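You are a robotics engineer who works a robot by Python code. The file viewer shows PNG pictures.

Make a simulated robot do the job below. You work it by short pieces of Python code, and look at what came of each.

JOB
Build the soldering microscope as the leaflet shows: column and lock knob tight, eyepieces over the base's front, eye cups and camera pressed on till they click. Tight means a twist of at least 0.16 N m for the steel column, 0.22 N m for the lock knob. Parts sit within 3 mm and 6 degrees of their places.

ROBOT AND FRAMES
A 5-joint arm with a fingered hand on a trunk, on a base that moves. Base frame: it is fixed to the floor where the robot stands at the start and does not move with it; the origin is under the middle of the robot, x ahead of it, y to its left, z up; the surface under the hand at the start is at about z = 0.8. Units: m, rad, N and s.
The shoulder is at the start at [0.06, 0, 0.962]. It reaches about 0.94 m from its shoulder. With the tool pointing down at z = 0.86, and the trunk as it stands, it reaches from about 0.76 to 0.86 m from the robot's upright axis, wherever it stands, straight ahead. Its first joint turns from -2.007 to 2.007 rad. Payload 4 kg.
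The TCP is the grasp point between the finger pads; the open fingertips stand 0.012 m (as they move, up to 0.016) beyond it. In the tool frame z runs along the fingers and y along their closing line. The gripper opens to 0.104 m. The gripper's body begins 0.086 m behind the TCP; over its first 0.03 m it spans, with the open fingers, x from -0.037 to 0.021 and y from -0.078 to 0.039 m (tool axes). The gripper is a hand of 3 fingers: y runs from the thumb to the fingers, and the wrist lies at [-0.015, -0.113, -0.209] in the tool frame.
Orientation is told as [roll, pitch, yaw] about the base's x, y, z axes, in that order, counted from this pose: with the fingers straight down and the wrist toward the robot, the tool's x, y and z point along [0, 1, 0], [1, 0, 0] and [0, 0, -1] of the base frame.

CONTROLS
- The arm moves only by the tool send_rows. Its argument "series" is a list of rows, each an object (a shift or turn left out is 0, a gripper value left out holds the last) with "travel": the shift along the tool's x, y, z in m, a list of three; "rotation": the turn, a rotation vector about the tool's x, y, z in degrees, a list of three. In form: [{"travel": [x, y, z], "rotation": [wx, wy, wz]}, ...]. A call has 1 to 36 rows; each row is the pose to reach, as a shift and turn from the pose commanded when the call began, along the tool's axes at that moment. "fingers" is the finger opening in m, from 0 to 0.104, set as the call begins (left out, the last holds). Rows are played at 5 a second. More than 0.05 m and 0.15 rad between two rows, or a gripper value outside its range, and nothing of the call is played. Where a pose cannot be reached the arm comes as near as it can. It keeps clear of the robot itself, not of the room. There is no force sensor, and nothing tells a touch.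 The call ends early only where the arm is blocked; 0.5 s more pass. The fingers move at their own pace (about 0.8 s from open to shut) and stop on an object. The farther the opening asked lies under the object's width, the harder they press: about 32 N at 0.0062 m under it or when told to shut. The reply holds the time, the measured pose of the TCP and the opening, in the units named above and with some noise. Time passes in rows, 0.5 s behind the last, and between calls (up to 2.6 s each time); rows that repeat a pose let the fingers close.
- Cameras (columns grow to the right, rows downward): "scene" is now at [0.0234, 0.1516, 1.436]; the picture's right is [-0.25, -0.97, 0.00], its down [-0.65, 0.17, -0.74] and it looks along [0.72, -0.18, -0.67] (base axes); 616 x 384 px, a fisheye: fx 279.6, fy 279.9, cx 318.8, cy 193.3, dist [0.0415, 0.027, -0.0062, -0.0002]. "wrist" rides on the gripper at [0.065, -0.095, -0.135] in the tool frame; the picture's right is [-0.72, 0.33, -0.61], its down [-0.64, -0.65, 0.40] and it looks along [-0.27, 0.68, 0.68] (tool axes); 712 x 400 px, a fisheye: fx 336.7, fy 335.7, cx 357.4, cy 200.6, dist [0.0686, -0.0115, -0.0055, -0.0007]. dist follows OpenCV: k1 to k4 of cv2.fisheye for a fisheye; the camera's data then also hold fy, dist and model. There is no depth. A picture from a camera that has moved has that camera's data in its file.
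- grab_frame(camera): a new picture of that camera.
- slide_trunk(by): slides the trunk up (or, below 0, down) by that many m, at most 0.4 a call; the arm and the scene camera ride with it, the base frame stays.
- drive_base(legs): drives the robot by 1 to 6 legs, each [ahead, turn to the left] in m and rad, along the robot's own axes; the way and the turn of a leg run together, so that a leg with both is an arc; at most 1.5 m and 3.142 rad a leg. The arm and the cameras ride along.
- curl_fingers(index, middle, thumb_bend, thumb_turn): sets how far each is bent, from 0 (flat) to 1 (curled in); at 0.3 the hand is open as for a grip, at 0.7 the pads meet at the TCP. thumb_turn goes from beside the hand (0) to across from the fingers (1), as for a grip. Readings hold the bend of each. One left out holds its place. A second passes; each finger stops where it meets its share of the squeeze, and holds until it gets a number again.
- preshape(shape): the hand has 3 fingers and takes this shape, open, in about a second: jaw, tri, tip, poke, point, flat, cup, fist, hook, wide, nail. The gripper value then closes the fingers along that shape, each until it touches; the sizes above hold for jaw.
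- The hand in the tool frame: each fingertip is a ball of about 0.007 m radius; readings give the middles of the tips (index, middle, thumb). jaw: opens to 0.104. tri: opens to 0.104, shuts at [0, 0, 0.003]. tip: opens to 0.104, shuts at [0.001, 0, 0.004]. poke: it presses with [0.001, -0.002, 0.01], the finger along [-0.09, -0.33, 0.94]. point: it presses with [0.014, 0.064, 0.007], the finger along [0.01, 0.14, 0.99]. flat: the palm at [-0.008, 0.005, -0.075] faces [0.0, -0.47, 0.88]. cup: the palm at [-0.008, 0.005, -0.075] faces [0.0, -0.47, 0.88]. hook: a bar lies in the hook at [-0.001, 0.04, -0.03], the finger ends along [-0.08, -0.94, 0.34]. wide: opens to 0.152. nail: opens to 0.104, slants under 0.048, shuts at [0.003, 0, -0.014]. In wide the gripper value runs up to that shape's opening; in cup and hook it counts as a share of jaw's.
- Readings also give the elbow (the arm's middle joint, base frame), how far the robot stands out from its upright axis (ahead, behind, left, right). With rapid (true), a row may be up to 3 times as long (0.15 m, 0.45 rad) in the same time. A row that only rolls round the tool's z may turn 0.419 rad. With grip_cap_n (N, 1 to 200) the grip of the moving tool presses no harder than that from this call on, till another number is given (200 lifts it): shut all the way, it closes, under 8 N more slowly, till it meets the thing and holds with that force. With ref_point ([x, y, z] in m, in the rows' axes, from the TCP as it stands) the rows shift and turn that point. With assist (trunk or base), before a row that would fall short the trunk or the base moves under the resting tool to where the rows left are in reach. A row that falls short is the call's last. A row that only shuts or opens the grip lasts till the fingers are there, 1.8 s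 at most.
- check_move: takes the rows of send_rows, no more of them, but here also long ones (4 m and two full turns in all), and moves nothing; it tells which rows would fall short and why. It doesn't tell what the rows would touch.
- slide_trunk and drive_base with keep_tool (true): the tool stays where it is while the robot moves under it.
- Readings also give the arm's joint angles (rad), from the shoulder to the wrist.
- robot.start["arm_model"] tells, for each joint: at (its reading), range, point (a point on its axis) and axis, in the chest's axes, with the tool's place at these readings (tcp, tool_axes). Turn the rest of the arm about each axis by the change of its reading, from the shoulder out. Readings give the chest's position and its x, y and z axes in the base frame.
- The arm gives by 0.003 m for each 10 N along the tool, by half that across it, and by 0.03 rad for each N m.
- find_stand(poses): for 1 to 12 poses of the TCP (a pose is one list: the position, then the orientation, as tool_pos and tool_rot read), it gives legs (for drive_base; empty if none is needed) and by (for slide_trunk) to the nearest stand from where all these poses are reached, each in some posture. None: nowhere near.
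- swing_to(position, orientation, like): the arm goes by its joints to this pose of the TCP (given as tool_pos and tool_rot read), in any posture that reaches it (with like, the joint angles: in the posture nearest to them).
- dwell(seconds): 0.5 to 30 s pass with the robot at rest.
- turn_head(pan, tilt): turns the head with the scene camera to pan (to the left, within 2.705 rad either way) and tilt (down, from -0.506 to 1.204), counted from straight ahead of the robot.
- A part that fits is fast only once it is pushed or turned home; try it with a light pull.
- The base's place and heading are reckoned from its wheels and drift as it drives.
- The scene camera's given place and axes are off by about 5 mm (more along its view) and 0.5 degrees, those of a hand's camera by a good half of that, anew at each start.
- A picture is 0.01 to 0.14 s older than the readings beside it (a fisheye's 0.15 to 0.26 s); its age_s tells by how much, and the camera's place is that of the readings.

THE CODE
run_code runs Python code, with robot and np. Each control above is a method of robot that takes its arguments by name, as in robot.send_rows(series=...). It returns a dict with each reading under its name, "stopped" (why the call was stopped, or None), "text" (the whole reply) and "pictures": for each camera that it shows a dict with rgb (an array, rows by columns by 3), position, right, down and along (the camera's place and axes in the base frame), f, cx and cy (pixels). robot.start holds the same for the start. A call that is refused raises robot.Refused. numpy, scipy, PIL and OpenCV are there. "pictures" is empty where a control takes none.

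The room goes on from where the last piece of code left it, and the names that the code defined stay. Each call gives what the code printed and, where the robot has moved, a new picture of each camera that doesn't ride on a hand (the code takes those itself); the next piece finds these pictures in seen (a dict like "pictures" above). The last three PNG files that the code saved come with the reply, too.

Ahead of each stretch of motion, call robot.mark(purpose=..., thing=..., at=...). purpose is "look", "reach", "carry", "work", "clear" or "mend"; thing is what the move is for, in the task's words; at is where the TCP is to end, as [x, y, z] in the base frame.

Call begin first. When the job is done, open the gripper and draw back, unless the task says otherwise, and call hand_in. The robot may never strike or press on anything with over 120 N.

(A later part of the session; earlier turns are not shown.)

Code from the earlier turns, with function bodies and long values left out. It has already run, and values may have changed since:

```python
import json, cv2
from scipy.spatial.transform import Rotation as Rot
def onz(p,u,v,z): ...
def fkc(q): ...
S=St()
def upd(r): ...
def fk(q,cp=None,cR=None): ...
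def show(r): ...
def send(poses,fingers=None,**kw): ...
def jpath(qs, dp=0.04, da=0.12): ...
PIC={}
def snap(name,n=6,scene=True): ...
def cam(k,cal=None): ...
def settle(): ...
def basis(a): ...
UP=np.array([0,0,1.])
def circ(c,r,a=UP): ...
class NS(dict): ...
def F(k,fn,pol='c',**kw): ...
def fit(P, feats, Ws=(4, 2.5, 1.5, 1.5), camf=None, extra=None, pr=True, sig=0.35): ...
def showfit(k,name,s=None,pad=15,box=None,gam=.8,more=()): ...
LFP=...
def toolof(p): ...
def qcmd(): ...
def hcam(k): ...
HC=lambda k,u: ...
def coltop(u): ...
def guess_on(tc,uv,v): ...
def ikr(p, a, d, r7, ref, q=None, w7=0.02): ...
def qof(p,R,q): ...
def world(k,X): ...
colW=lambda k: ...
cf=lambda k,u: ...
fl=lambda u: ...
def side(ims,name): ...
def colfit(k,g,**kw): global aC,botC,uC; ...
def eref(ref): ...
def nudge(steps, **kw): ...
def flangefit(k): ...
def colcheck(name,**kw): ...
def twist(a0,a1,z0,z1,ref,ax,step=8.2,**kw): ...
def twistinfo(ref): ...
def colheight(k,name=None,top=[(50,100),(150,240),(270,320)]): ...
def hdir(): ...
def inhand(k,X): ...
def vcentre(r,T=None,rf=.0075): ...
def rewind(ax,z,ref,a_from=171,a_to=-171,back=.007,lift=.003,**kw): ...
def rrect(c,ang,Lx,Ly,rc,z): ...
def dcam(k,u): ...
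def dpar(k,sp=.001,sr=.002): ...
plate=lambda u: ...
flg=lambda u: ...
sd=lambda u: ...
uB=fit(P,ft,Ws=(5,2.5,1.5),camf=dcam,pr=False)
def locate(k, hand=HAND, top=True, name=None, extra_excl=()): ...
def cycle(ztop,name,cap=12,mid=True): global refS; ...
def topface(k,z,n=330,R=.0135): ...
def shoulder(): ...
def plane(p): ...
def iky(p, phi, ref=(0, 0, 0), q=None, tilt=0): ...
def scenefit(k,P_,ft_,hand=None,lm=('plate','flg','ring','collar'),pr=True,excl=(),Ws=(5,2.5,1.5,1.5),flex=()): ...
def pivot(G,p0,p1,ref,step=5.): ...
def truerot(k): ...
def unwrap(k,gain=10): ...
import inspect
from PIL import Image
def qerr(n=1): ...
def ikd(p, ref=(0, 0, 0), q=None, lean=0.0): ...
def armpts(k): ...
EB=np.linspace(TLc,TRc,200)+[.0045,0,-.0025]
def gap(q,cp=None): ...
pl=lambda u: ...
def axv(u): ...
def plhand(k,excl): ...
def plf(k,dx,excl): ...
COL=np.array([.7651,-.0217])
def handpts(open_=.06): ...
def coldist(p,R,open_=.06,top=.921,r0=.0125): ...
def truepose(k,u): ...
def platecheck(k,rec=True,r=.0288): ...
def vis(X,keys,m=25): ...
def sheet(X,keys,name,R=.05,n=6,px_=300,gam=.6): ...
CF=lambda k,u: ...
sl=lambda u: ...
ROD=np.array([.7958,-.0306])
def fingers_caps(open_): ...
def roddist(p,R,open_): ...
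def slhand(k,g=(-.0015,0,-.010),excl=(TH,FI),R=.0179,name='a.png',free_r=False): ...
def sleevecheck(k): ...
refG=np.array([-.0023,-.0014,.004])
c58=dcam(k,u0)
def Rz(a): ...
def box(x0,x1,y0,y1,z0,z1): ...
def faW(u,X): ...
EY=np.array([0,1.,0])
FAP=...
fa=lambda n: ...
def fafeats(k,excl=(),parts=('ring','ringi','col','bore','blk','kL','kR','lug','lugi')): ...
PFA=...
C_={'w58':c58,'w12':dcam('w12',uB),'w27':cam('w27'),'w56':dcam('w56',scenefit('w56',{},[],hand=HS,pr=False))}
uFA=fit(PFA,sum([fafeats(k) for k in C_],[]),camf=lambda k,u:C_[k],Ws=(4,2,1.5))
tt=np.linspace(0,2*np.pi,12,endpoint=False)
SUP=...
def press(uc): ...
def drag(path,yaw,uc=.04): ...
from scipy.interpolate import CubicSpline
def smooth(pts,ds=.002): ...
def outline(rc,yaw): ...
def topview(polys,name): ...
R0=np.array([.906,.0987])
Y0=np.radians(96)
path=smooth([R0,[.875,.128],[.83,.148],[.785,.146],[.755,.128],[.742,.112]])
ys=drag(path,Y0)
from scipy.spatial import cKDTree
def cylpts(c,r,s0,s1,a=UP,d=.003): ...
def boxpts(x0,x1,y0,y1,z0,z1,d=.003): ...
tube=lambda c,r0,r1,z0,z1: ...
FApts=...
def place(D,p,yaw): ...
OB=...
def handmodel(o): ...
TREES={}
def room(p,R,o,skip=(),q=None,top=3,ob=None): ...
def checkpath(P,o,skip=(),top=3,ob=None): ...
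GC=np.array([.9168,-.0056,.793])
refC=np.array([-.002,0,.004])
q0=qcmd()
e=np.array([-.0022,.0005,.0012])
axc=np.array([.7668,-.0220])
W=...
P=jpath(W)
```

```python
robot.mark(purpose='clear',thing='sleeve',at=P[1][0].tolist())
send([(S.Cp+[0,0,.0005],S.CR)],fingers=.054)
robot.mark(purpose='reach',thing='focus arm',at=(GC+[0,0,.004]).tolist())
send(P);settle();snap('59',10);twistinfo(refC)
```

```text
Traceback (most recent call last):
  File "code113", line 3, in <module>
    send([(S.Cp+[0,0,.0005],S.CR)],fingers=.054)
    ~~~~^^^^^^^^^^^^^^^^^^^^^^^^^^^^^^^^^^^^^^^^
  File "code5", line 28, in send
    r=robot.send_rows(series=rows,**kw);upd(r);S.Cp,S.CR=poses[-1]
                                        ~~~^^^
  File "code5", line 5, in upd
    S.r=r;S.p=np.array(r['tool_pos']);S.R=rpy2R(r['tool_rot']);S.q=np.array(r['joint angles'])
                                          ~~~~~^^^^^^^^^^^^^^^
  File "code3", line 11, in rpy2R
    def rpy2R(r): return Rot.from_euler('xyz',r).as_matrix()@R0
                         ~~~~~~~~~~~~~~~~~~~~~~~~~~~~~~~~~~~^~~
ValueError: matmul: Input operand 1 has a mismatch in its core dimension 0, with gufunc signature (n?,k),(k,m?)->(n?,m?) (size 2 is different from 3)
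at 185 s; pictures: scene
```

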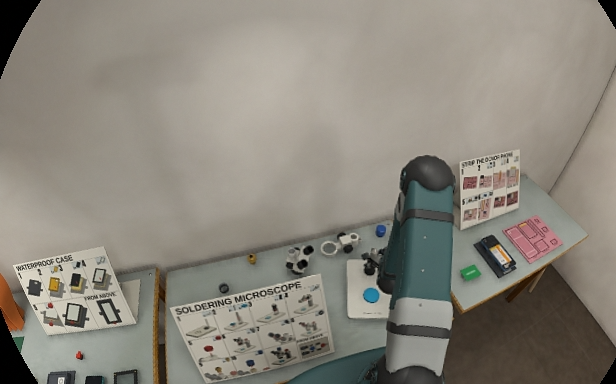

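```python
R0=np.array([[0,1,0],[1,0,0],[0,0,-1.]])
upd(S.r);S.Cp=S.Cp+[0,0,.0005];show(S.r)
import types
def gnames(co):
    s=set(co.co_names)
    for c in co.co_consts:
        if isinstance(c,types.CodeType): s|=gnames(c)
    return s
used={}
for n_,f_ in list(globals().items()):
    if inspect.isfunction(f_) and f_.__code__.co_filename.startswith('code'):
        for g_ in gnames(f_.__code__):
            if g_ in globals() and not callable(globals()[g_]) and not inspect.ismodule(globals()[g_]): used.setdefault(g_,[]).append(n_)
for g_,v_ in used.items(): print(g_,type(globals()[g_]).__name__,getattr(globals()[g_],'shape',''),v_[:6])
print(np.abs(S.R-S.CR).max(),S.p-S.Cp)
```

```text
t 184.8 stop None pos [0.7661, -0.0226, 0.8549] rpy [0.64, 0.002, -1.099] open 0.0535 bend [0.49, 0.49, 0.51, 1.0] q [0.438, 0.972, 0.0, 2.264, 0.0, -0.969, 0.894] chest [0.2535, 0.1408, 1.2085] xyh [0.2531, 0.1411, 0.013]
robot Robot <function Robot.__getattr__.<locals>.call at 0x7f437000ad40> ['grab', 'send', 'snap', 'settle', 'curl', 'actual']
T ndarray (3, 3) ['camR', 'R2rpy', 'rows_of', 'send', 'jpath', 'lagcam']
R0 ndarray (3, 3) ['rpy2R', 'R2rpy']
JA ndarray (7, 3) ['fkc']
AM dict  ['fkc']
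JI list  ['fkc', 'q7', 'ik', 'qcmd', 'qof']
TA ndarray (3, 3) ['fkc']
JQ ndarray (7,) ['fkc']
JP ndarray (7, 3) ['fkc']
n str  ['lf']
BL ndarray (3,) ['lf', 'score', 'rectify']
BR ndarray (3,) ['lf', 'rectify']
WCR ndarray (3, 3) ['wcam', 'toolof']
W0 dict  ['wcam']
WCp ndarray (3,) ['wcam', 'toolof']
nl ndarray (3,) ['score']
dist ndarray (400, 712) ['score']
G ndarray (3,) ['score']
r int  ['upd', 'tipsinfo', 'centre', 'colb', 'vcentre', 'pl']
R ndarray (3, 3) ['upd', 'send', 'snap', 'slhand', 'sleevecheck']
q ndarray (7,) ['upd', 'ik', 'snap', 'ikv', 'qcmd', 'vposes']
S St  ['upd', 'fk', 'ik', 'rows_of', 'send', 'snap']
p ndarray (3,) ['upd', 'send', 'snap', 'ride']
x ndarray (2,) ['ik', 'fit', 'ikv', 'bundle', 'qcmd', 'colb']
JR ndarray (7, 2) ['ik', 'ikv', 'ikr']
r_ float  ['ik', 'jpath', 'res', 'contour', 'fit', 'bundle']
qs ndarray (7,) ['obj']
PIC dict  ['snap', 'cam', 'lagcam', 'patches', 'hcam', 'world']
TL ndarray (3,) ['rectify']
CAL dict  ['cam', 'bundle', 'hcam', 'truerot', 'truepose']
names list  ['res']
OBS dict  ['res', 'add', 'bundle']
OLD list  ['cams', 'bundle', 'cf', 'dcam', 'CF']
d1 ndarray (5,) ['cams']
d2 ndarray (5,) ['cams']
TT ndarray (48,) ['circ']
c_ ndarray (3,) ['toimg', 'contour', 'edges', 'rrect', 'topface', 'unwrap']
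LFP ndarray (1408, 3) ['clear']
AH ndarray (3,) ['curl', 'tipsinfo', 'onx', 'hv', 'axis_hv', 'guess_on']
AV ndarray (3,) ['curl', 'tipsinfo', 'onx', 'hv', 'where', 'axis_hv']
TC dict  ['onx']
TIPOBS list  ['bundle']
XB ndarray (115,) ['bundle']
PT dict  ['bundle']
CS dict  ['bundle', 'cf', 'dcam', 'CF']
b ndarray (3,) ['centre', 'fitcol', 'colfit', 'axv']
a ndarray (1040, 928, 3) ['centre', 'fitcol', 'colfit', 'axv']
z float  ['colb', 'colheight', 'topface', 'pl', 'plhand', 'plf']
Traceback (most recent call last):
  File "code114", line 15, in <module>
    for g_,v_ in used.items(): print(g_,type(globals()[g_]).__name__,getattr(globals()[g_],'shape',''),v_[:6])
                                                                     ~~~~~~~^^^^^^^^^^^^^^^^^^^^^^^^^^
KeyError: 'shape'
at 185 s; pictures: none, as the robot has not moved
```

```python
assert np.abs(S.R-S.CR).max()<.02 and np.abs(S.p-S.Cp).max()<.004 and len(P)==15
robot.mark(purpose='reach',thing='focus arm',at=(GC+[0,0,.004]).tolist())
send(P);settle();snap('59',10);twistinfo(refC)
```

```text
t 188.3 stop None pos [0.9175, -0.0045, 0.8258] rpy [-0.146, -0.039, -0.069] open 0.0535 bend [0.49, 0.49, 0.51, 1.0] q [0.26, 1.079, 0.0, 1.63, 0.0, -0.265, -0.225] chest [0.2537, 0.1408, 1.2085] xyh [0.2531, 0.1411, 0.014]
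  err mm [-0.5 -1.   0.3] deg [-0.01  0.06 -0.19]
ref [ 0.9173 -0.0079  0.8227] err mm [-0.7 -1.8  0.9] rot err mrad [ 1.   2.3 -0.4] dq7 0.0002
t 188.8 bend [0.49, 0.49, 0.51, 1.0] open 0.0535 tips [[0.006, 0.0339, 0.0035], [-0.0105, 0.0338, 0.0043], [0.0002, -0.0346, 0.0042]] h [ 0.025   0.0244 -0.0302] v [ 0.0232  0.0238 -0.0175]
at 189 s; pictures: scene, w.png
```

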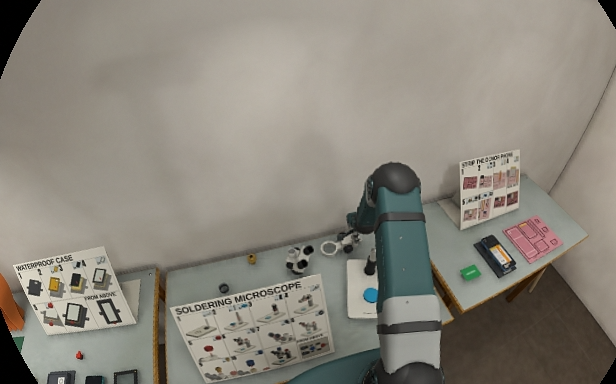

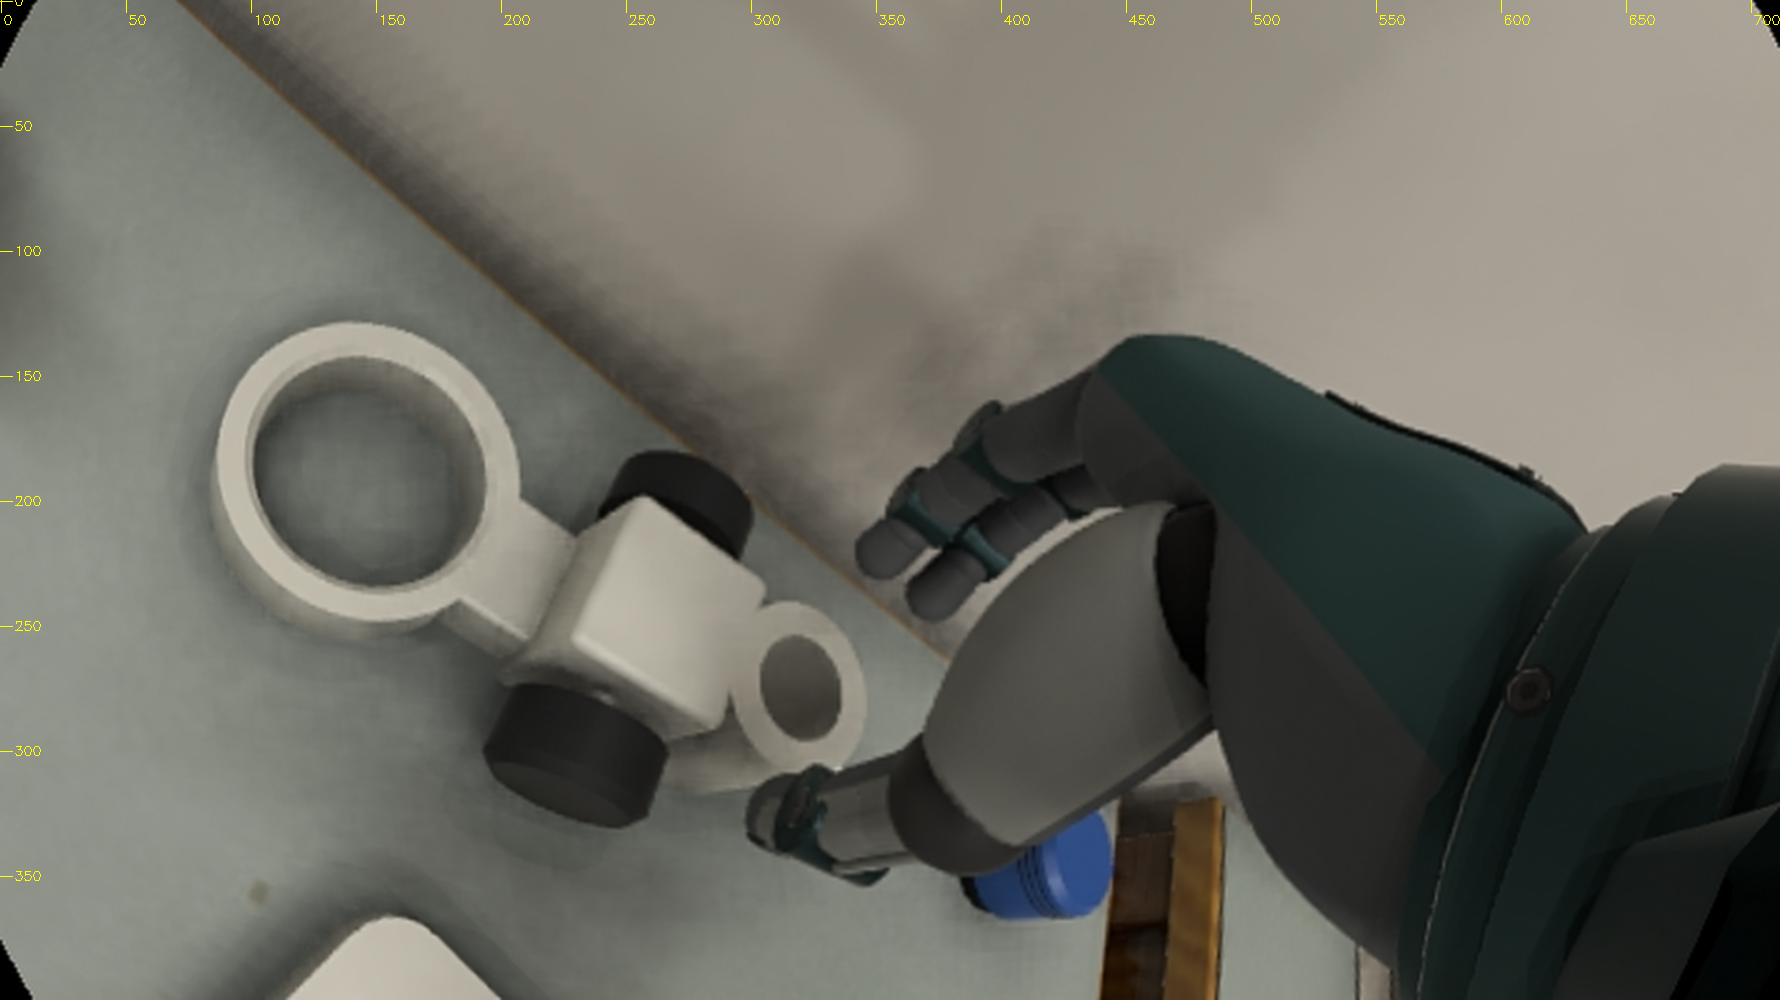

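```python
T59=[(295,312),(320,302),(352,298),(368,290),(380,255),(420,250),(420,370),(295,370)]
FAP['ringi']=lambda u:circ([u.Lr,0,u.hr-u.get('cr',0)],u.Ri)
PFA2={n_:(uFA[n_],v_[1]) for n_,v_ in PFA.items()};PFA2.update(fx=(.9168,0),fy=(-.0056,0),hc=(.046,0),fyaw=(1.6734,0),hr=(.0208,.001),cr=(.002,.001))
ks=['w59','w58','w27','w56']
for k in ks: PFA2.update(dpar(k,.0015,.003))
parts=('ring','col','bore','blk','kL','kR','lug','lugi')
ft=fafeats('w59',[T59],parts[:6])+sum([fafeats(k,(),parts) for k in ks[1:]],[])
import time;t0=time.time()
uFA2=fit(PFA2,ft,camf=dcam,Ws=(3,1.5));print(time.time()-t0)
showfit('w59','a.png',6.5,8)
p,R=truepose('w59',uFA2);print('ref true',p+R@refC,'collar in hand',R.T@(np.array([.9168,-.0056,.806])-p))
```

```text
Lr=0.1046(0.3)  hr=0.0210(0.2)  Ro=0.0340(0.1)  Ri=0.0264(2.0)  Rc=0.0210(0.1)  Rb=0.0126(0.0)  b0=0.0170(0.1)  b1=0.0554(0.2)  bw=0.0197(0.1)  hb=0.0444(0.1)  ku=0.0368(0.1)  kz=0.0238(0.1)  kr=0.0186(0.1)  k0=0.0257(0.1)  k1=0.0421(0.1)  Ll=0.0319(0.2)  hl=0.0172(0.2)  Rl=0.0090(0.1)  rl=0.0044(0.1)  cr=0.0020(1.0)  w59x=-0.0008(0.4)  w59y=0.0002(0.4)  w59z=-0.0002(0.4)  w59a=0.0005(1.6)  w59b=-0.0022(1.7)  w59c=-0.0011(1.0)  w58x=0.0002(0.6)  w58y=0.0004(0.6)  w58z=-0.0008(0.6)  w58a=0.0012(1.6)  w58b=-0.0017(1.6)  w58c=-0.0024(1.4)  w27x=-0.0002(0.6)  w27y=0.0004(0.6)  w27z=0.0004(0.7)  w27a=-0.0005(1.8)  w27b=-0.0026(1.8)  w27c=-0.0015(0.9)  w56x=0.0000(0.8)  w56y=0.0007(0.8)  w56z=-0.0005(0.9)  w56a=0.0017(1.9)  w56b=-0.0013(2.0)  w56c=-0.0030(1.5)
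  fit: w59:247/0.08 w59:82/0.17 w59:98/0.14 w59:175/0.19 w59:136/0.36 w59:89/0.16 w58:144/0.08 w58:82/0.11 w58:62/0.09 w58:98/0.25 w58:116/0.14 w58:42/0.18 w58:32/0.14 w58:20/0.13 w27:155/0.08 w27:96/0.09 w27:76/0.07 w27:119/0.21 w27:97/0.22 w27:57/0.18 w27:37/0.13 w27:24/0.13 w56:114/0.10 w56:60/0.12 w56:51/0.11 w56:81/0.17 w56:82/0.17 w56:40/0.16 w56:23/0.11 w56:15/0.20
69.02621650695801
ref true [ 0.9167 -0.0077  0.8226] collar in hand [ 0.0025 -0.0007  0.0201]
at 189 s; pictures: a.png
```

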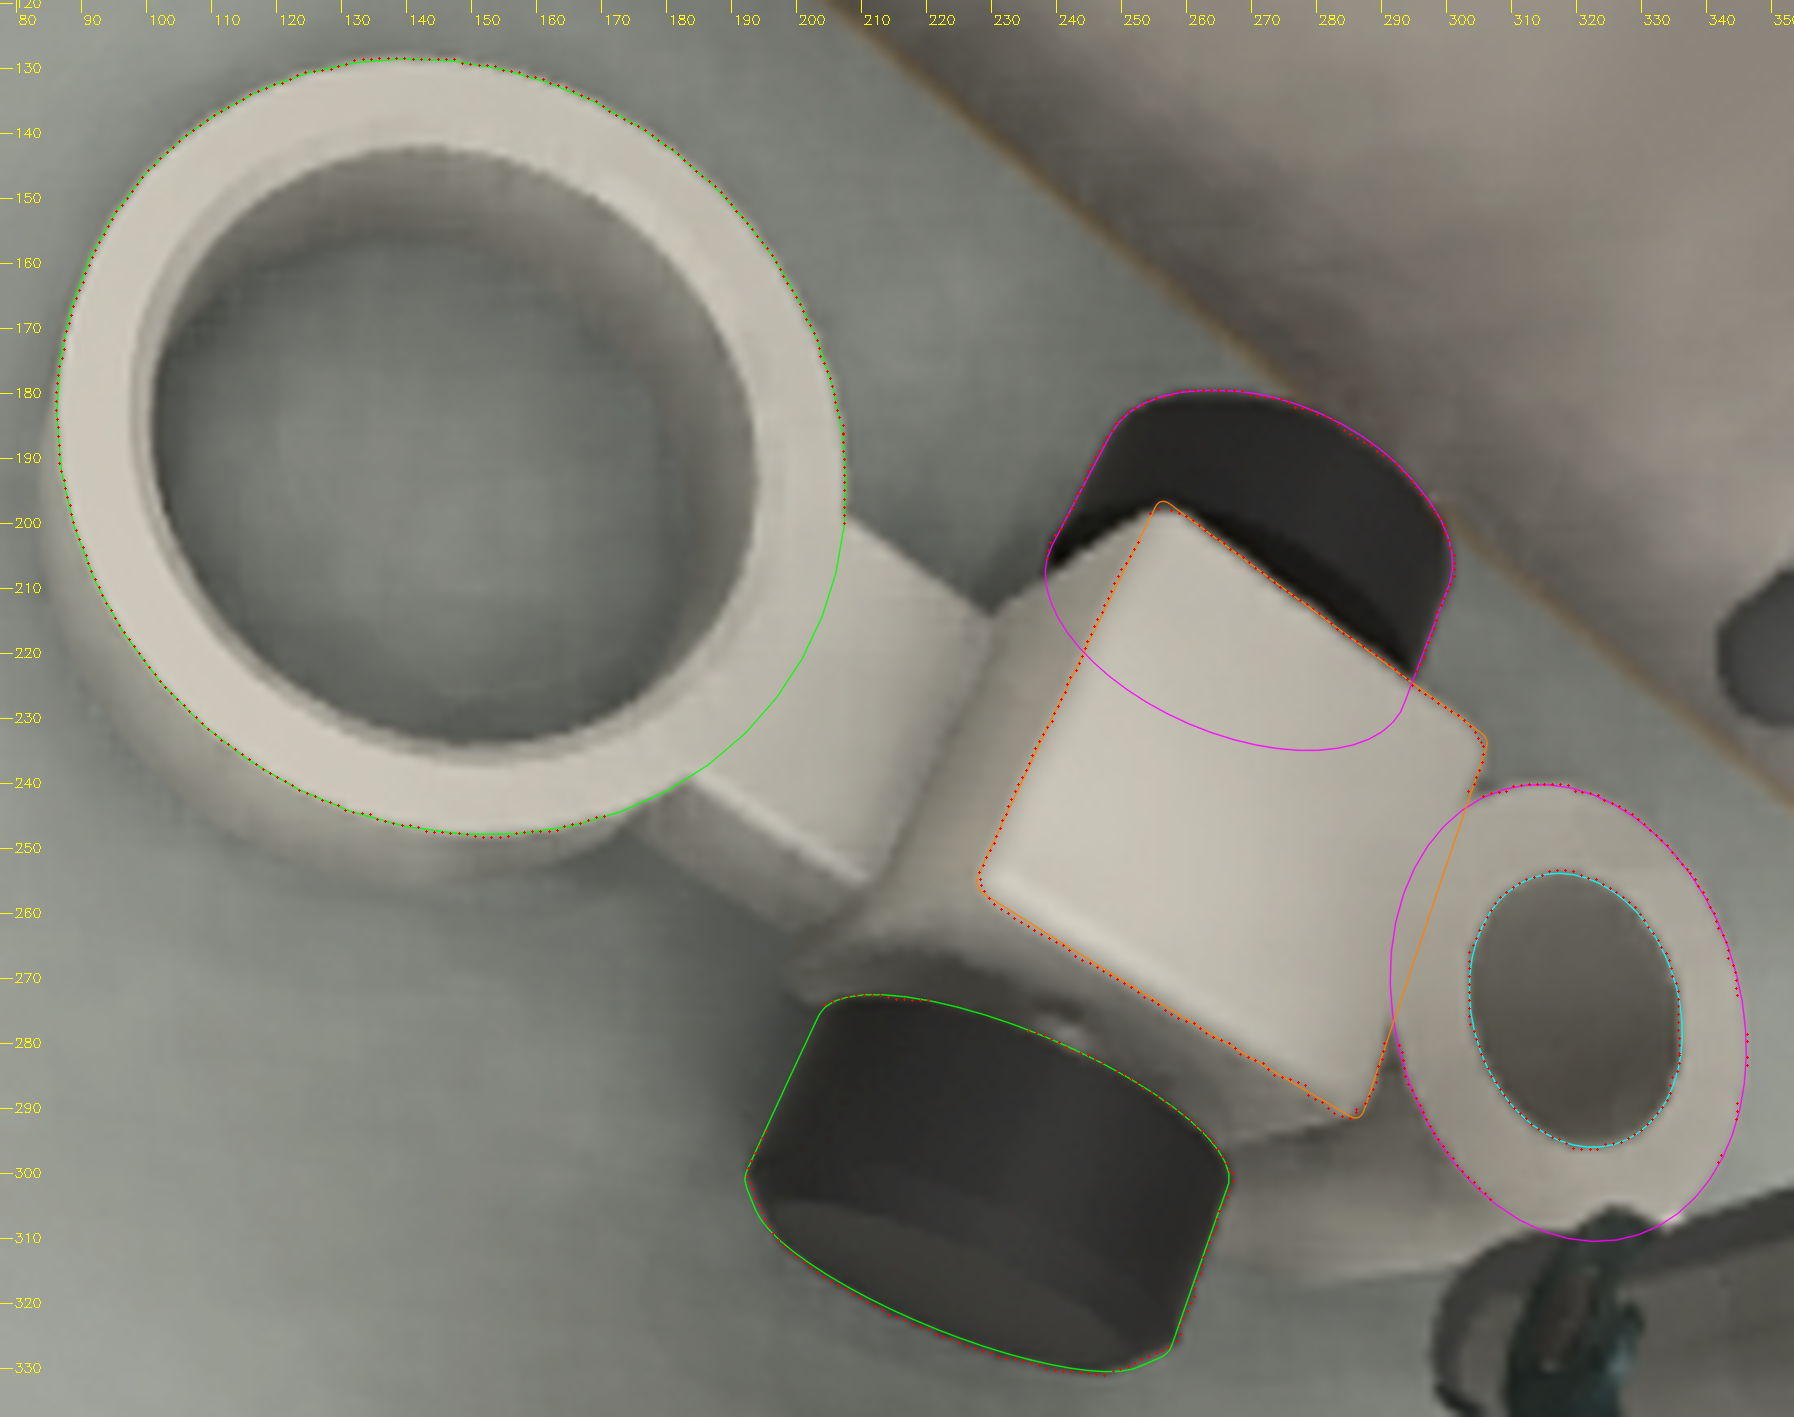

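```python
Gc=np.array([.9180,-.0038,.7925]);q=qcmd();P=[]
for dz,tl in((.02,-.025),(.008,-.008),(0,0)):
    q=iky(Gc+[0,0,dz],np.radians(10),refC,q,tl);P.append(fk(q))
send(P);settle();snap('60',8,False);twistinfo(refC)
MFA={n_:uFA2[n_] for n_ in PFA};MFA['cr']=.002
def fahand(k,T0,parts=('ring','col','bore','blk','kL','kR'),excl=(),sp=.004,sr=.05,name='a.png',Ws=(5,2.5,1.5)):
    # pose (p,R) of the focus arm in the tool frame, from a first guess T0
    p0,R0_=T0
    def pose(u): return p0+[u.x,u.y,u.z],Rot.from_rotvec([u.a,u.b,u.c]).as_matrix()@R0_
    m=NS(MFA);X={n_:f_(m) for n_,f_ in FAP.items()}
    def g(n_): return lambda u:(lambda p_,R_:p_+X[n_]@R_.T)(*pose(u))
    D=dict(ring=F(k,g('ring'),'c',thr=5,excl=excl,occ=[g('blkB'),g('neck')]),col=F(k,g('col'),'c',thr=5,excl=excl,occ=[g('blk')]),bore=F(k,g('bore'),'c',thr=6,excl=excl),blk=F(k,g('blk'),'b',thr=8,excl=excl,occ=[g('col')]),
      kL=F(k,g('kL'),'d',thr=10,excl=excl,occ=[g('blk'),g('col')]),kR=F(k,g('kR'),'d',thr=10,excl=excl,occ=[g('blkB'),g('colB')]),lug=F(k,g('lug'),'b',thr=8,excl=excl,occ=[g('colB')],W=2),lugi=F(k,g('lugi'),'d',thr=6,excl=excl,occ=[g('colB')],W=2))
    u=fit({**{n_:(0,sp) for n_ in'xyz'},**{n_:(0,sr) for n_ in'abc'}},[D[n_] for n_ in parts],camf=HC,Ws=Ws)
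    if name: showfit(k,name,None,10)
    return pose(u)
p,R=toolof(PIC['w60']);T0=(R.T@(np.array([.9168,-.0056,.76])-p),R.T@Rz(1.6734))
TF=fahand('w60',T0,excl=[T59]);print('collar axis at grip height',TF[0]+TF[1]@[0,0,.033],'up',TF[1][:,2],R@TF[1][:,2])
```

```text
t 189.7 stop None pos [0.9163, -0.0001, 0.7968] rpy [-0.134, 0.0, -0.066] open 0.0535 bend [0.49, 0.49, 0.51, 1.0] q [0.255, 1.15, 0.0, 1.567, 0.0, -0.234, -0.222] chest [0.2536, 0.1408, 1.2085] xyh [0.2531, 0.1411, 0.014]
  err mm [-1.9  1.2  0.6] deg [ 0.26 -0.02 -0.25]
ref [ 0.9159 -0.0026  0.7931] err mm [-2.1  1.2  0.6] rot err mrad [ 3.5 -0.2 -3.9] dq7 0.0058
t 190.2 bend [0.49, 0.49, 0.51, 1.0] open 0.0535 tips [[0.006, 0.0339, 0.0035], [-0.0105, 0.0338, 0.0043], [0.0002, -0.0346, 0.0042]] h [ 0.025   0.0244 -0.0302] v [ 0.0232  0.0238 -0.0175]
x=0.0009(0.0)  y=-0.0003(0.1)  z=-0.0007(0.1)  a=0.0031(1.3)  b=-0.0035(1.1)  c=0.0014(0.8)
  fit: w60:279/0.12 w60:64/0.18 w60:76/0.16 w60:192/0.22 w60:128/0.49 w60:98/0.27
collar axis at grip height [-0.0039  0.0009  0.0038] up [-0.1313  0.003  -0.9914] [0.0033 0.0032 1.    ]
at 190 s; pictures: scene, w.png, a.png
```

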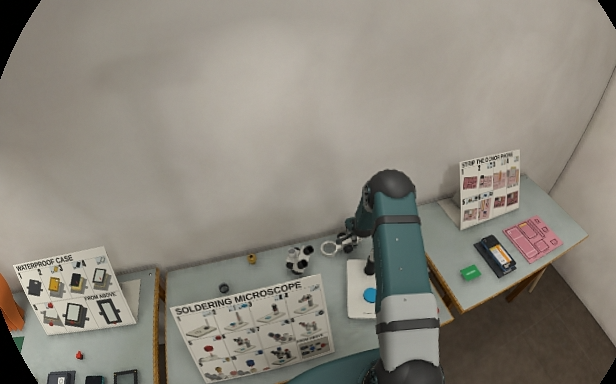

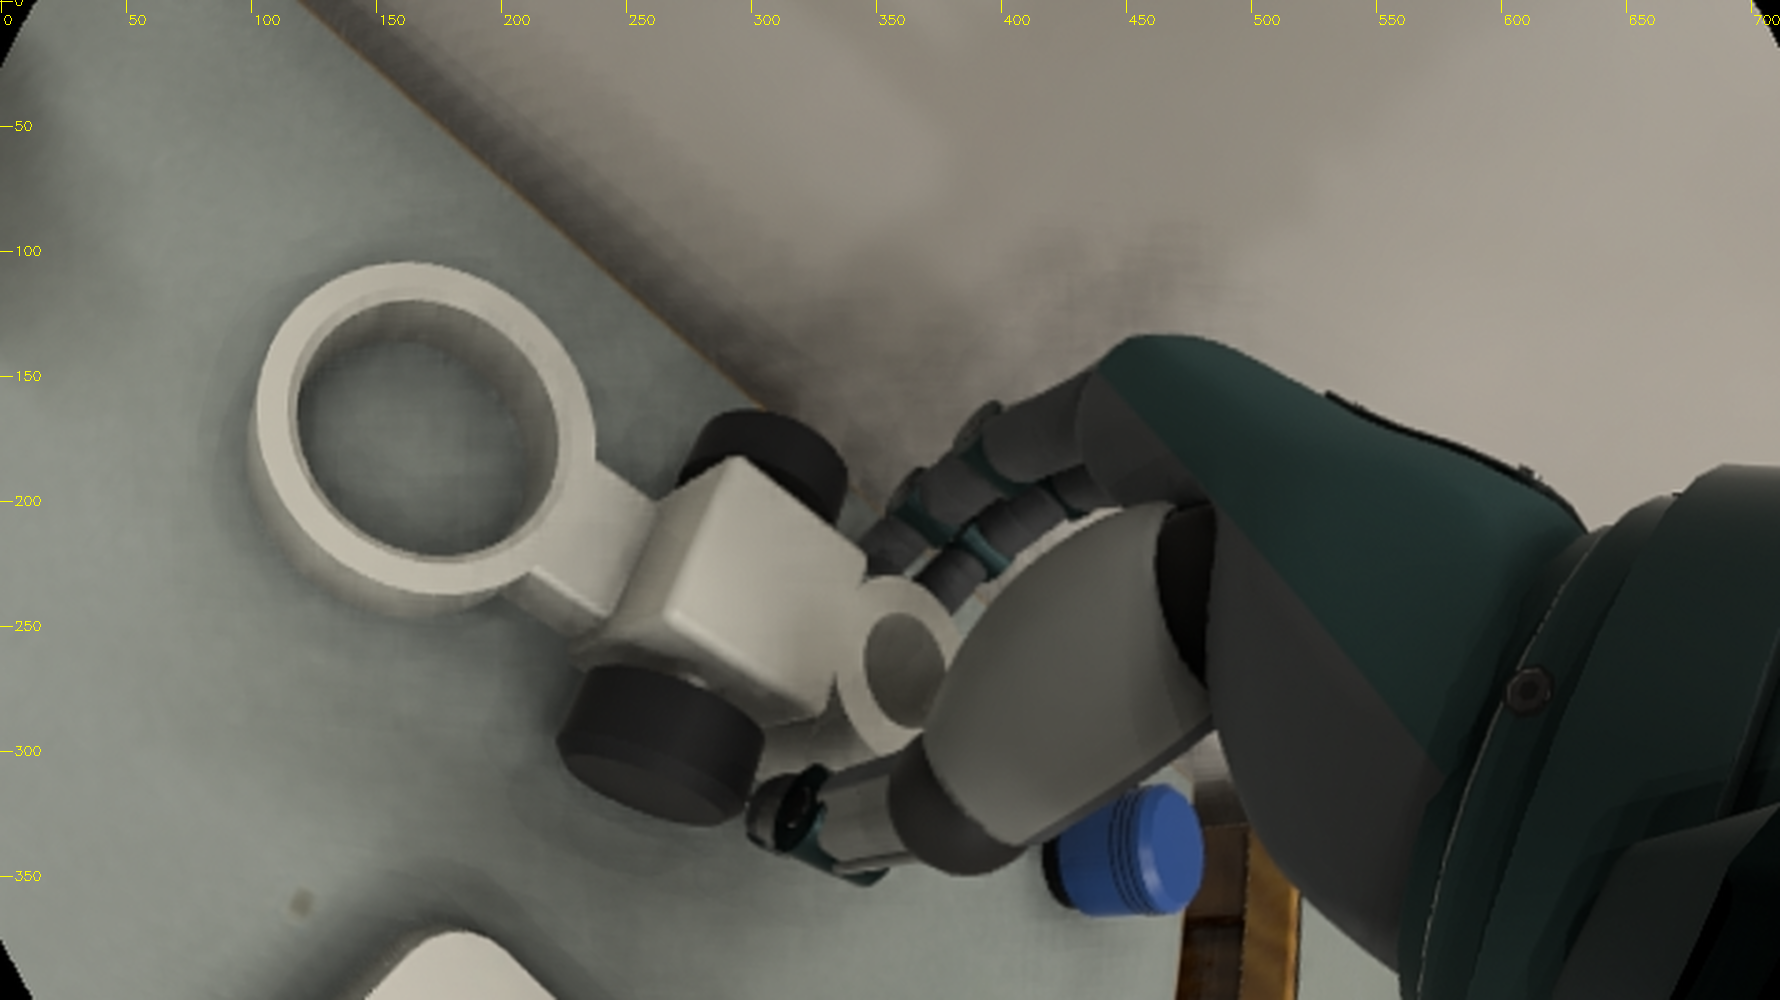

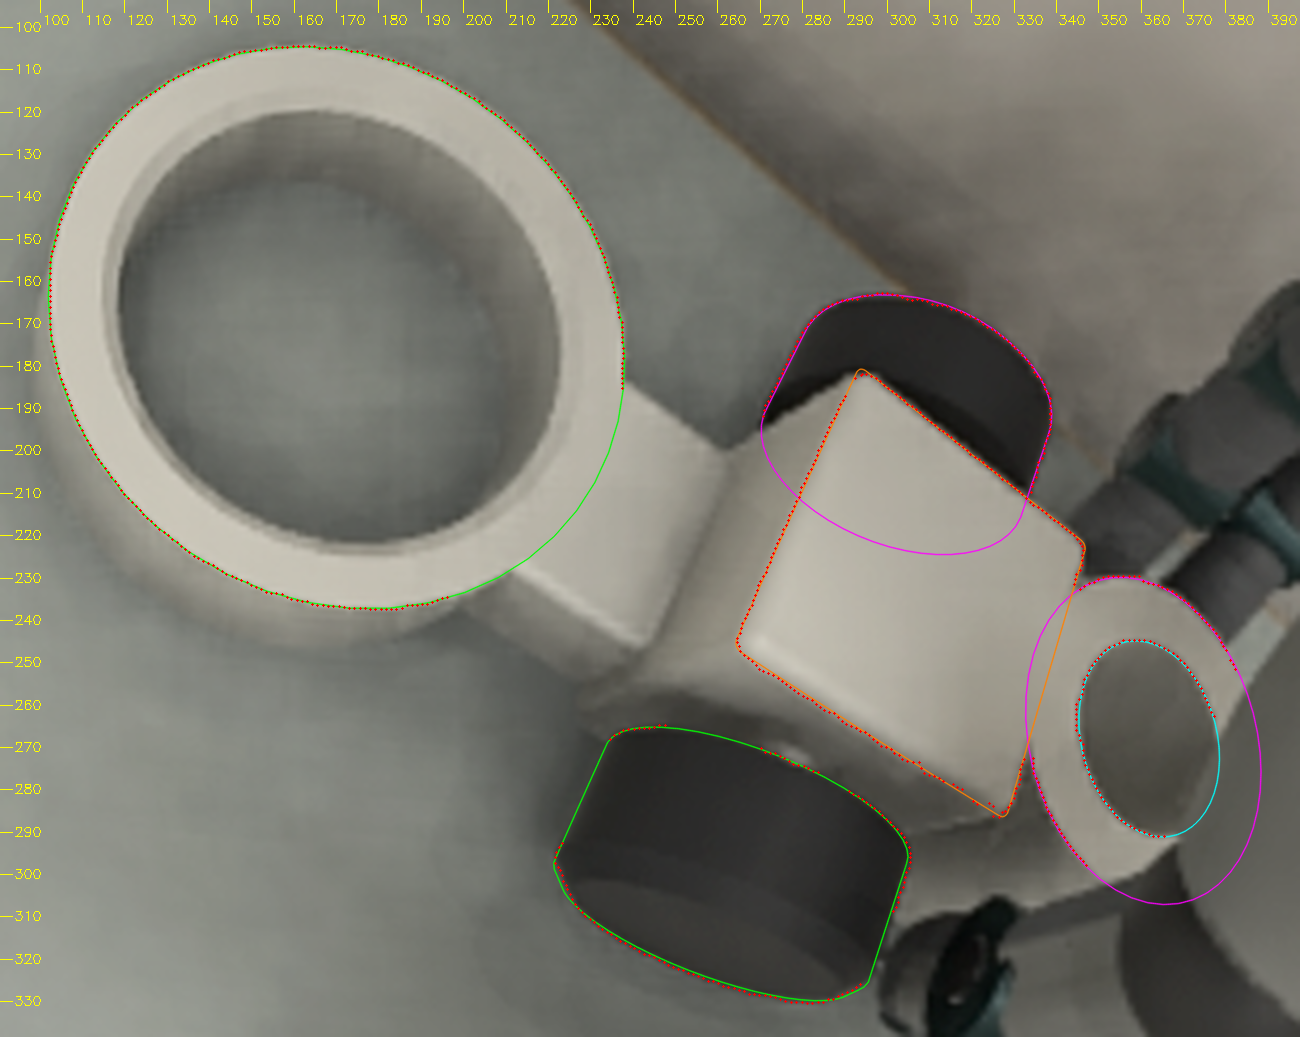

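```python
nudge([S.CR@[-.0014,.0012,0]],fingers=.0,grip_cap_n=26)
robot.mark(purpose='carry',thing='focus arm',at=[COL[0],COL[1],.9])
nudge([[0,0,0],[0,0,0],[0,0,.002],[-.001,0,.008],[-.003,0,.02]]);settle();snap('61',8,False);twistinfo(refC)
TF=fahand('w61',TF,excl=[[(300,305),(315,292),(352,290),(368,285),(380,255),(420,250),(420,370),(295,370)]]);p,R=toolof(PIC['w61']);print('collar axis at grip height',TF[0]+TF[1]@[0,0,.033],'up',TF[1][:,2],R@TF[1][:,2])
```

```text
t 190.9 stop None pos [0.9171, -0.0022, 0.7972] rpy [-0.136, -0.002, -0.066] open 0.0397 bend [0.55, 0.54, 0.55, 1.0] q [0.255, 1.152, 0.0, 1.564, 0.0, -0.232, -0.223] chest [0.2536, 0.1409, 1.2085] xyh [0.2531, 0.1411, 0.014]
  err mm [-2.2  0.5  0.8] deg [ 0.14 -0.12 -0.14]
t 192.4 stop None pos [0.9143, -0.0035, 0.8159] rpy [-0.138, -0.002, -0.067] open 0.0309 bend [0.58, 0.56, 0.58, 1.0] q [0.258, 1.096, 0.0, 1.611, 0.0, -0.225, -0.225] chest [0.2539, 0.1408, 1.2085] xyh [0.2531, 0.1411, 0.014]
  err mm [-2.  -0.8 -0.5] deg [ 0.03 -0.12 -0.14]
ref [ 0.9149 -0.0059  0.8132] err mm [-1.2 -0.6  0.5] rot err mrad [ 0.1 -2.1 -1.4] dq7 0.0009
t 192.9 bend [0.58, 0.56, 0.58, 1.0] open 0.0308 tips [[0.0067, 0.0233, 0.0039], [-0.0117, 0.0249, 0.0036], [-0.0003, -0.0232, 0.0031]] h [ 0.0163  0.0177 -0.0204] v [ 0.0171  0.0179 -0.0115]
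x=-0.0049(0.0)  y=-0.0015(0.1)  z=0.0002(0.1)  a=0.0120(1.3)  b=-0.1408(1.1)  c=0.0279(0.8)
  fit: w61:263/0.10 w61:61/0.21 w61:73/0.22 w61:190/0.24 w61:172/0.31 w61:92/0.18
collar axis at grip height [-0.0042 -0.0002  0.0037] up [ 0.0089  0.0132 -0.9999] [0.0208 0.1457 0.9892]
at 193 s; pictures: scene, w.png, a.png
```

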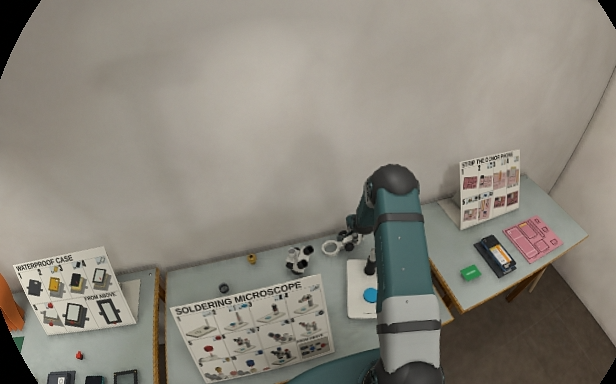

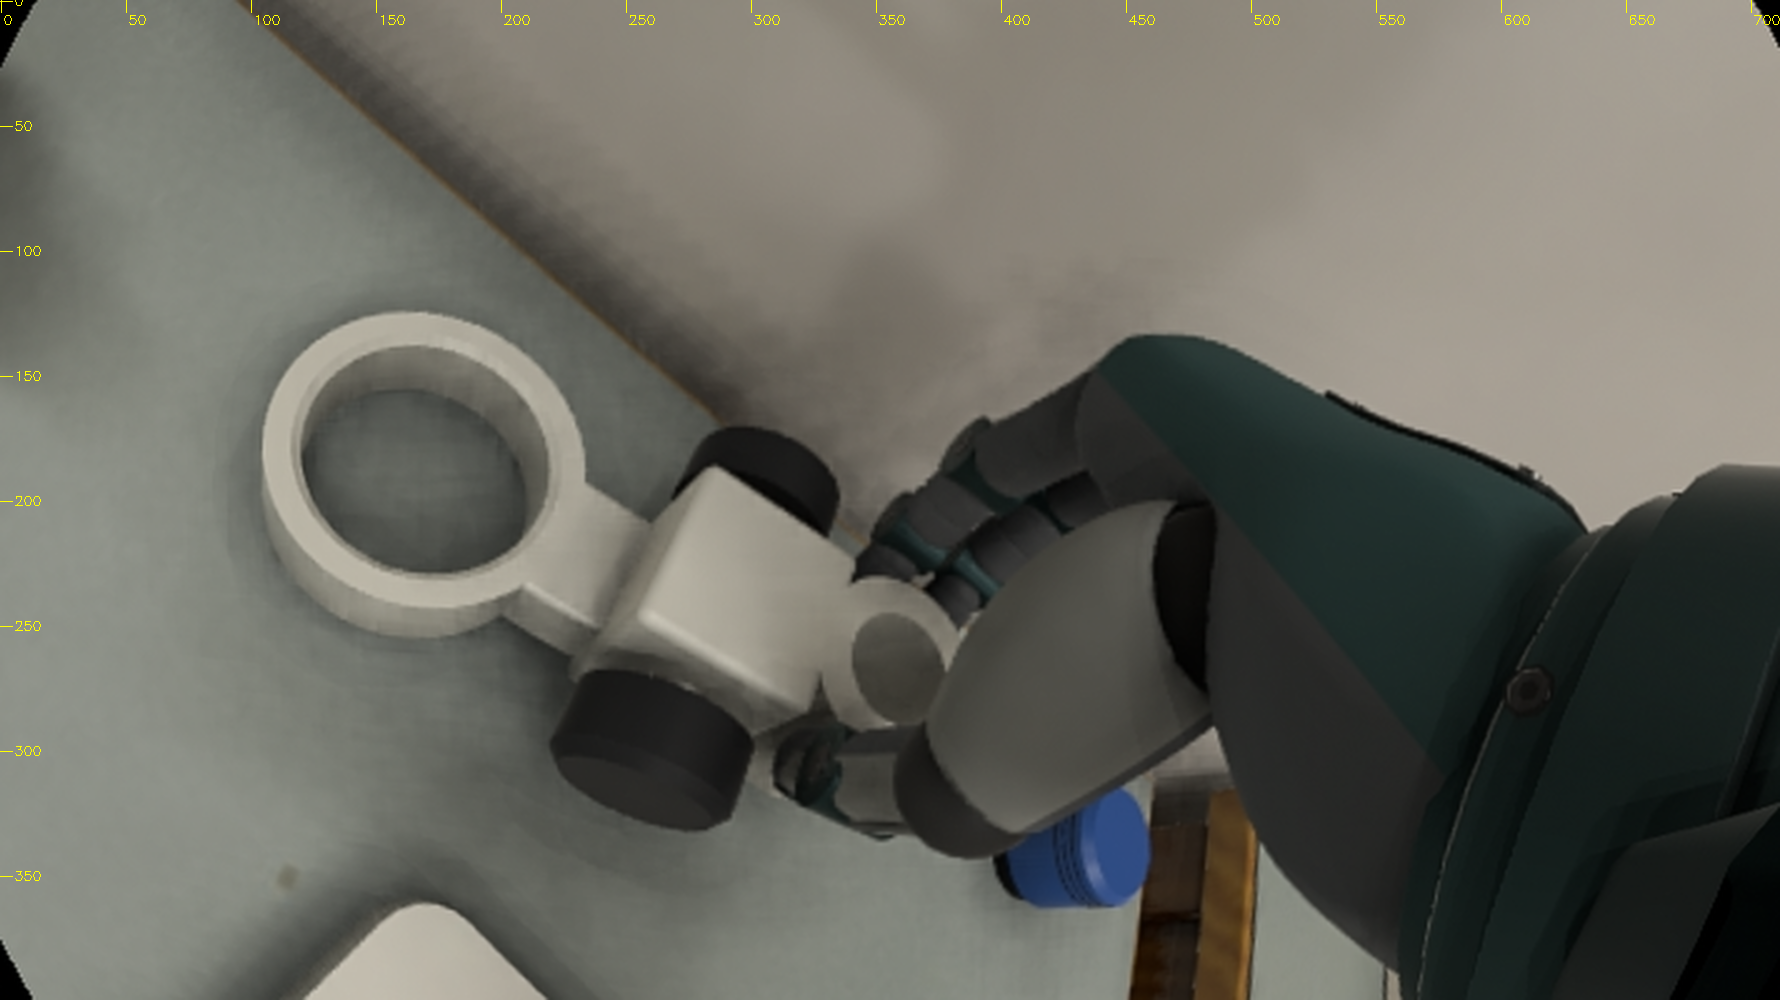

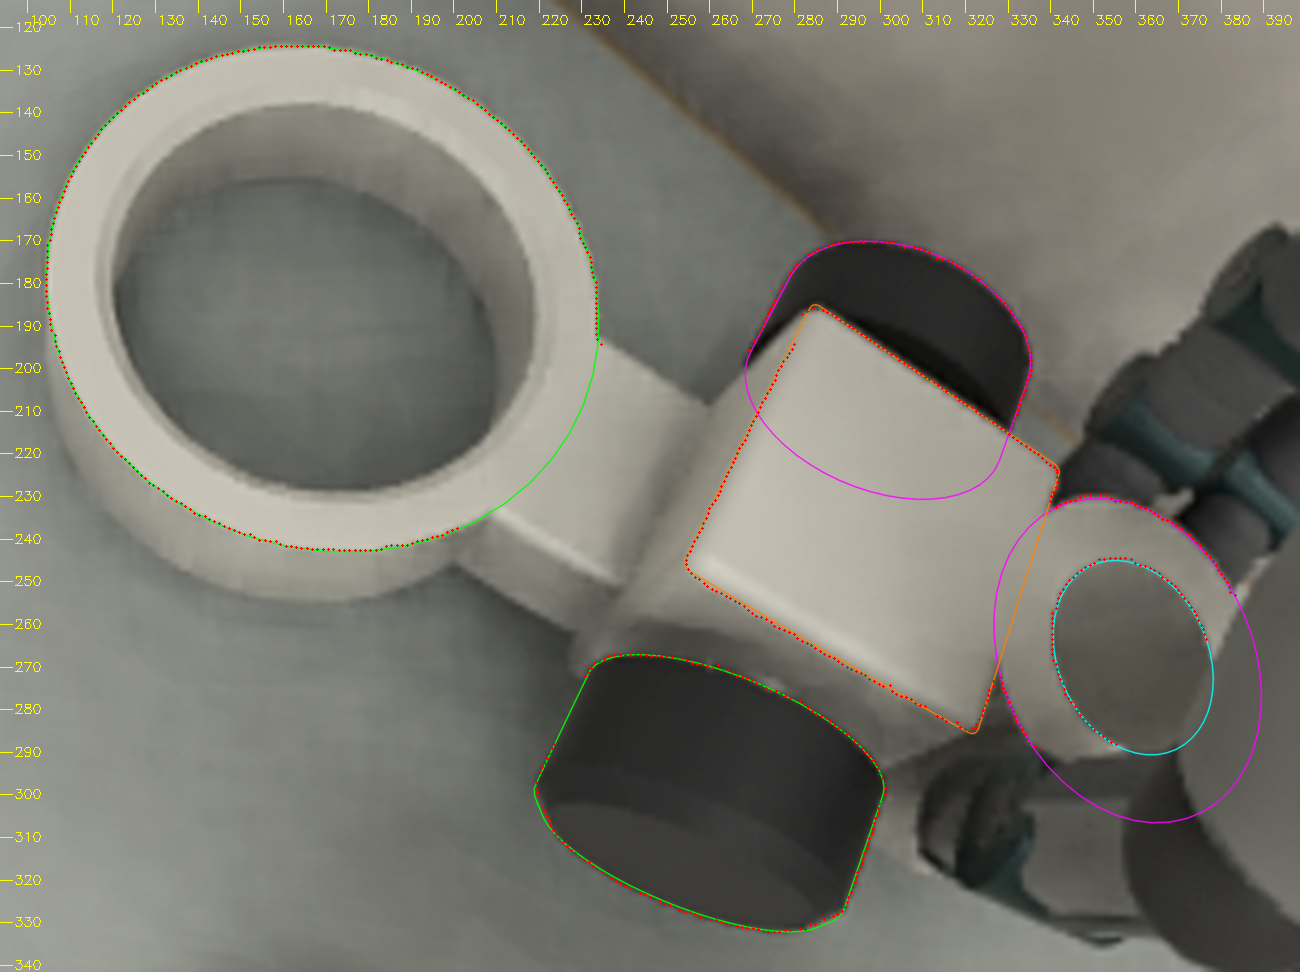

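```python
def faworld(k,TF):
    p,R=toolof(PIC[k]);return p+R@TF[0],R@TF[1]
pw,Rw=faworld('w61',TF)
for n_,X in(('collar bottom',[0,0,0]),('lug end',[-.041,0,0]),('ring end',[.139,0,0])): print(n_,(pw+Rw@X).round(4))
print('yaw',np.degrees(np.arctan2(Rw[1,0],Rw[0,0])))
print(S.r['text'])
```

```text
collar bottom [ 0.9138 -0.0128  0.7811]
lug end [ 0.9168 -0.0532  0.787 ]
ring end [0.9038 0.1244 0.7611]
yaw 94.17234614259532
t: 192.9
tool_pos: [0.9145, -0.0038, 0.8158]
tool_rot: [-0.138, -0.002, -0.067]
opening: 0.0308
shape: jaw
bend: [0.58, 0.56, 0.58, 1.0]
fingertips: [[0.0067, 0.0233, 0.0039], [-0.0117, 0.0249, 0.0036], [-0.0003, -0.0232, 0.0031]]
joint angles: [0.258, 1.096, 0.0, 1.609, 0.0, -0.223, -0.227]
elbow: [0.6239, 0.0627, 1.3286]
trunk travel left (down, up): [-0.722, 0.268]
robot x, y, heading: [0.2531, 0.1411, 0.014]
stands out: [0.72, 0.286, 0.326, 0.326]
chest position: [0.254, 0.1408, 1.2085]
chest axes: [[0.9999, 0.0114, -0.0004], [-0.0114, 0.9999, 0.0], [0.0004, 0.0, 1.0]]
head pan, tilt: [-0.25, 0.738]
at 193 s; pictures: none, as the robot has not moved
```

```python
OBS0={k:OB[k] for k in('column','sleeve','rod','head','camera','leaflet')}
BASEP=(lambda X:np.r_[uB.x+uB.off*np.cos(uB.ang),uB.y+uB.off*np.sin(uB.ang),0]+X@Rz(uB.ang).T)(boxpts(-.12,.12,-.085,.085,.762,.779))
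OBS0['base']=BASEP;TB=cKDTree(BASEP);TH_=cKDTree(cylpts([.847,.236,0],.031,.76,.81))
def partroom(c,psi):
    X=np.vstack(list(place(FApts,np.r_[c,.76],psi).values()))[::3];return 'part: base %.1f head %.1f wall %.1f'%(1e3*TB.query(X)[0].min(),1e3*TH_.query(X)[0].min(),1e3*(1.007-.066*(X[:,1]+.22)-X[:,0]).min())
refA=np.array([-.0042,-.0002,.004]);off=np.radians(94.2)-(plane([.9138,-.008])+np.radians(10))
for c,ph,z in(([.912,.0],15,.794),([.911,.02],22,.795),([.91,.04],30,.795),([.91,.055],37,.795),([.91,.065],42,.795),([.91,.07],46,.795)):
    q=iky(np.r_[c,z],np.radians(ph),refA,qcmd());psi=plane(c)+np.radians(ph)+off;ob={**OBS0,**place(FApts,np.r_[c,.76],psi)}
    print(c,ph,'psi %.0f'%np.degrees(psi),q.round(2),partroom(c,psi));print('    ',room(*fk(q),.036,('collar',),q,5,ob));print('    ',room(*fk(q),.054,('collar',),q,3,ob))
refF=np.array([-.0015,.0165,.004])   # collar's axis in a lengthwise grip
for c,psi in(([.91,.065],133),([.91,.08],145),([.908,.095],157),([.905,.105],168),([.902,.11],181)):
    ph=np.radians(psi-180)-plane(c);q=iky(np.r_[c,.794],ph,refF,qcmd());ob={**OBS0,**place(FApts,np.r_[c,.76],np.radians(psi))}
    print(c,psi,'phi %.0f'%np.degrees(ph),q.round(2),partroom(c,np.radians(psi)));print('    ',room(*fk(q),.092,(),q,6,ob))
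```

```text
[0.912, 0.0] 15 psi 100 [ 0.24  1.14  0.    1.6   0.   -0.27 -0.33] part: base 24.9 head 75.7 wall 40.9
     block-thumb 0.7 | knobs-thumb 4.7 | wall-index 18.3 | lug-middle 22.0 | bench-index 24.8
     knobs-thumb 3.3 | block-thumb 7.5 | wall-index 13.3
[0.911, 0.02] 22 psi 109 [ 0.2   1.13  0.    1.65  0.   -0.34 -0.47] part: base 20.5 head 55.5 wall 44.6
     block-thumb -0.2 | knobs-thumb 4.8 | wall-middle 19.7 | lug-middle 23.1 | bench-index 24.8
     knobs-thumb 3.5 | block-thumb 7.1 | wall-middle 14.8
[0.91, 0.04] 30 psi 119 [ 0.16  1.13  0.    1.7   0.   -0.44 -0.64] part: base 19.8 head 39.6 wall 49.7
     block-thumb -1.3 | knobs-thumb 4.5 | bench-index 23.6 | wall-middle 23.8 | lug-middle 23.8
     knobs-thumb 3.4 | block-thumb 6.6 | wall-middle 19.0
[0.91, 0.055] 37 psi 127 [ 0.13  1.14  0.    1.74  0.   -0.57 -0.8 ] part: base 22.3 head 32.1 wall 52.7
     block-thumb -2.1 | knobs-thumb 3.5 | bench-index 22.4 | lug-middle 24.6 | wall-middle 29.4
     knobs-thumb 2.5 | block-thumb 6.2 | bench-index 22.4
[0.91, 0.065] 42 psi 133 [ 0.1   1.17  0.    1.78  0.   -0.7  -0.93] part: base 24.9 head 29.4 wall 49.1
     block-thumb -2.9 | knobs-thumb 2.3 | bench-index 21.4 | head-wrist 23.8 | lug-middle 25.3
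     knobs-thumb 1.4 | block-thumb 5.5 | bench-index 21.4
[0.91, 0.07] 46 psi 137 [ 0.09  1.2   0.    1.8   0.   -0.83 -1.04] part: base 25.6 head 31.0 wall 46.8
     block-thumb -3.9 | knobs-thumb -0.3 | head-palm 12.4 | bench-index 20.5 | lug-middle 26.0
     knobs-thumb -0.9 | block-thumb 4.8 | head-palm 12.4
[0.91, 0.065] 133 phi -40 [ 0.19  1.17  0.    1.82  0.   -0.7   0.86] part: base 24.8 head 29.6 wall 49.1
     lug-middle 3.4 | block-thumb 6.6 | ring-thumb 6.8 | collar-index 8.9 | knobs-thumb 21.3 | bench-middle 21.4
[0.91, 0.08] 145 phi -29 [ 0.16  1.12  0.    1.79  0.   -0.5   0.6 ] part: base 28.1 head 33.5 wall 43.2
     lug-middle 5.2 | block-thumb 6.6 | ring-thumb 6.6 | collar-index 9.0 | knobs-thumb 21.4 | bench-middle 23.2
[0.908, 0.095] 157 phi -19 [ 0.13  1.1   0.    1.76  0.   -0.4   0.36] part: base 31.2 head 41.2 wall 40.8
     ring-thumb 6.4 | block-thumb 6.6 | lug-middle 6.8 | collar-index 9.1 | knobs-thumb 21.2 | wall-index 23.9
[0.905, 0.105] 168 phi -8 [ 0.1   1.09  0.    1.75  0.   -0.35  0.15] part: base 30.0 head 48.9 wall 41.5
     ring-thumb 6.3 | block-thumb 6.6 | lug-middle 8.0 | collar-index 9.2 | knobs-thumb 21.0 | wall-index 21.0
[0.902, 0.11] 181 phi 4 [ 0.09  1.08  0.    1.75  0.   -0.34 -0.11] part: base 14.5 head 54.3 wall 42.9
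     ring-thumb 6.1 | block-thumb 6.5 | lug-index 8.3 | collar-index 9.1 | head-cam 19.4 | knobs-thumb 20.8
at 193 s; pictures: none, as the robot has not moved
```

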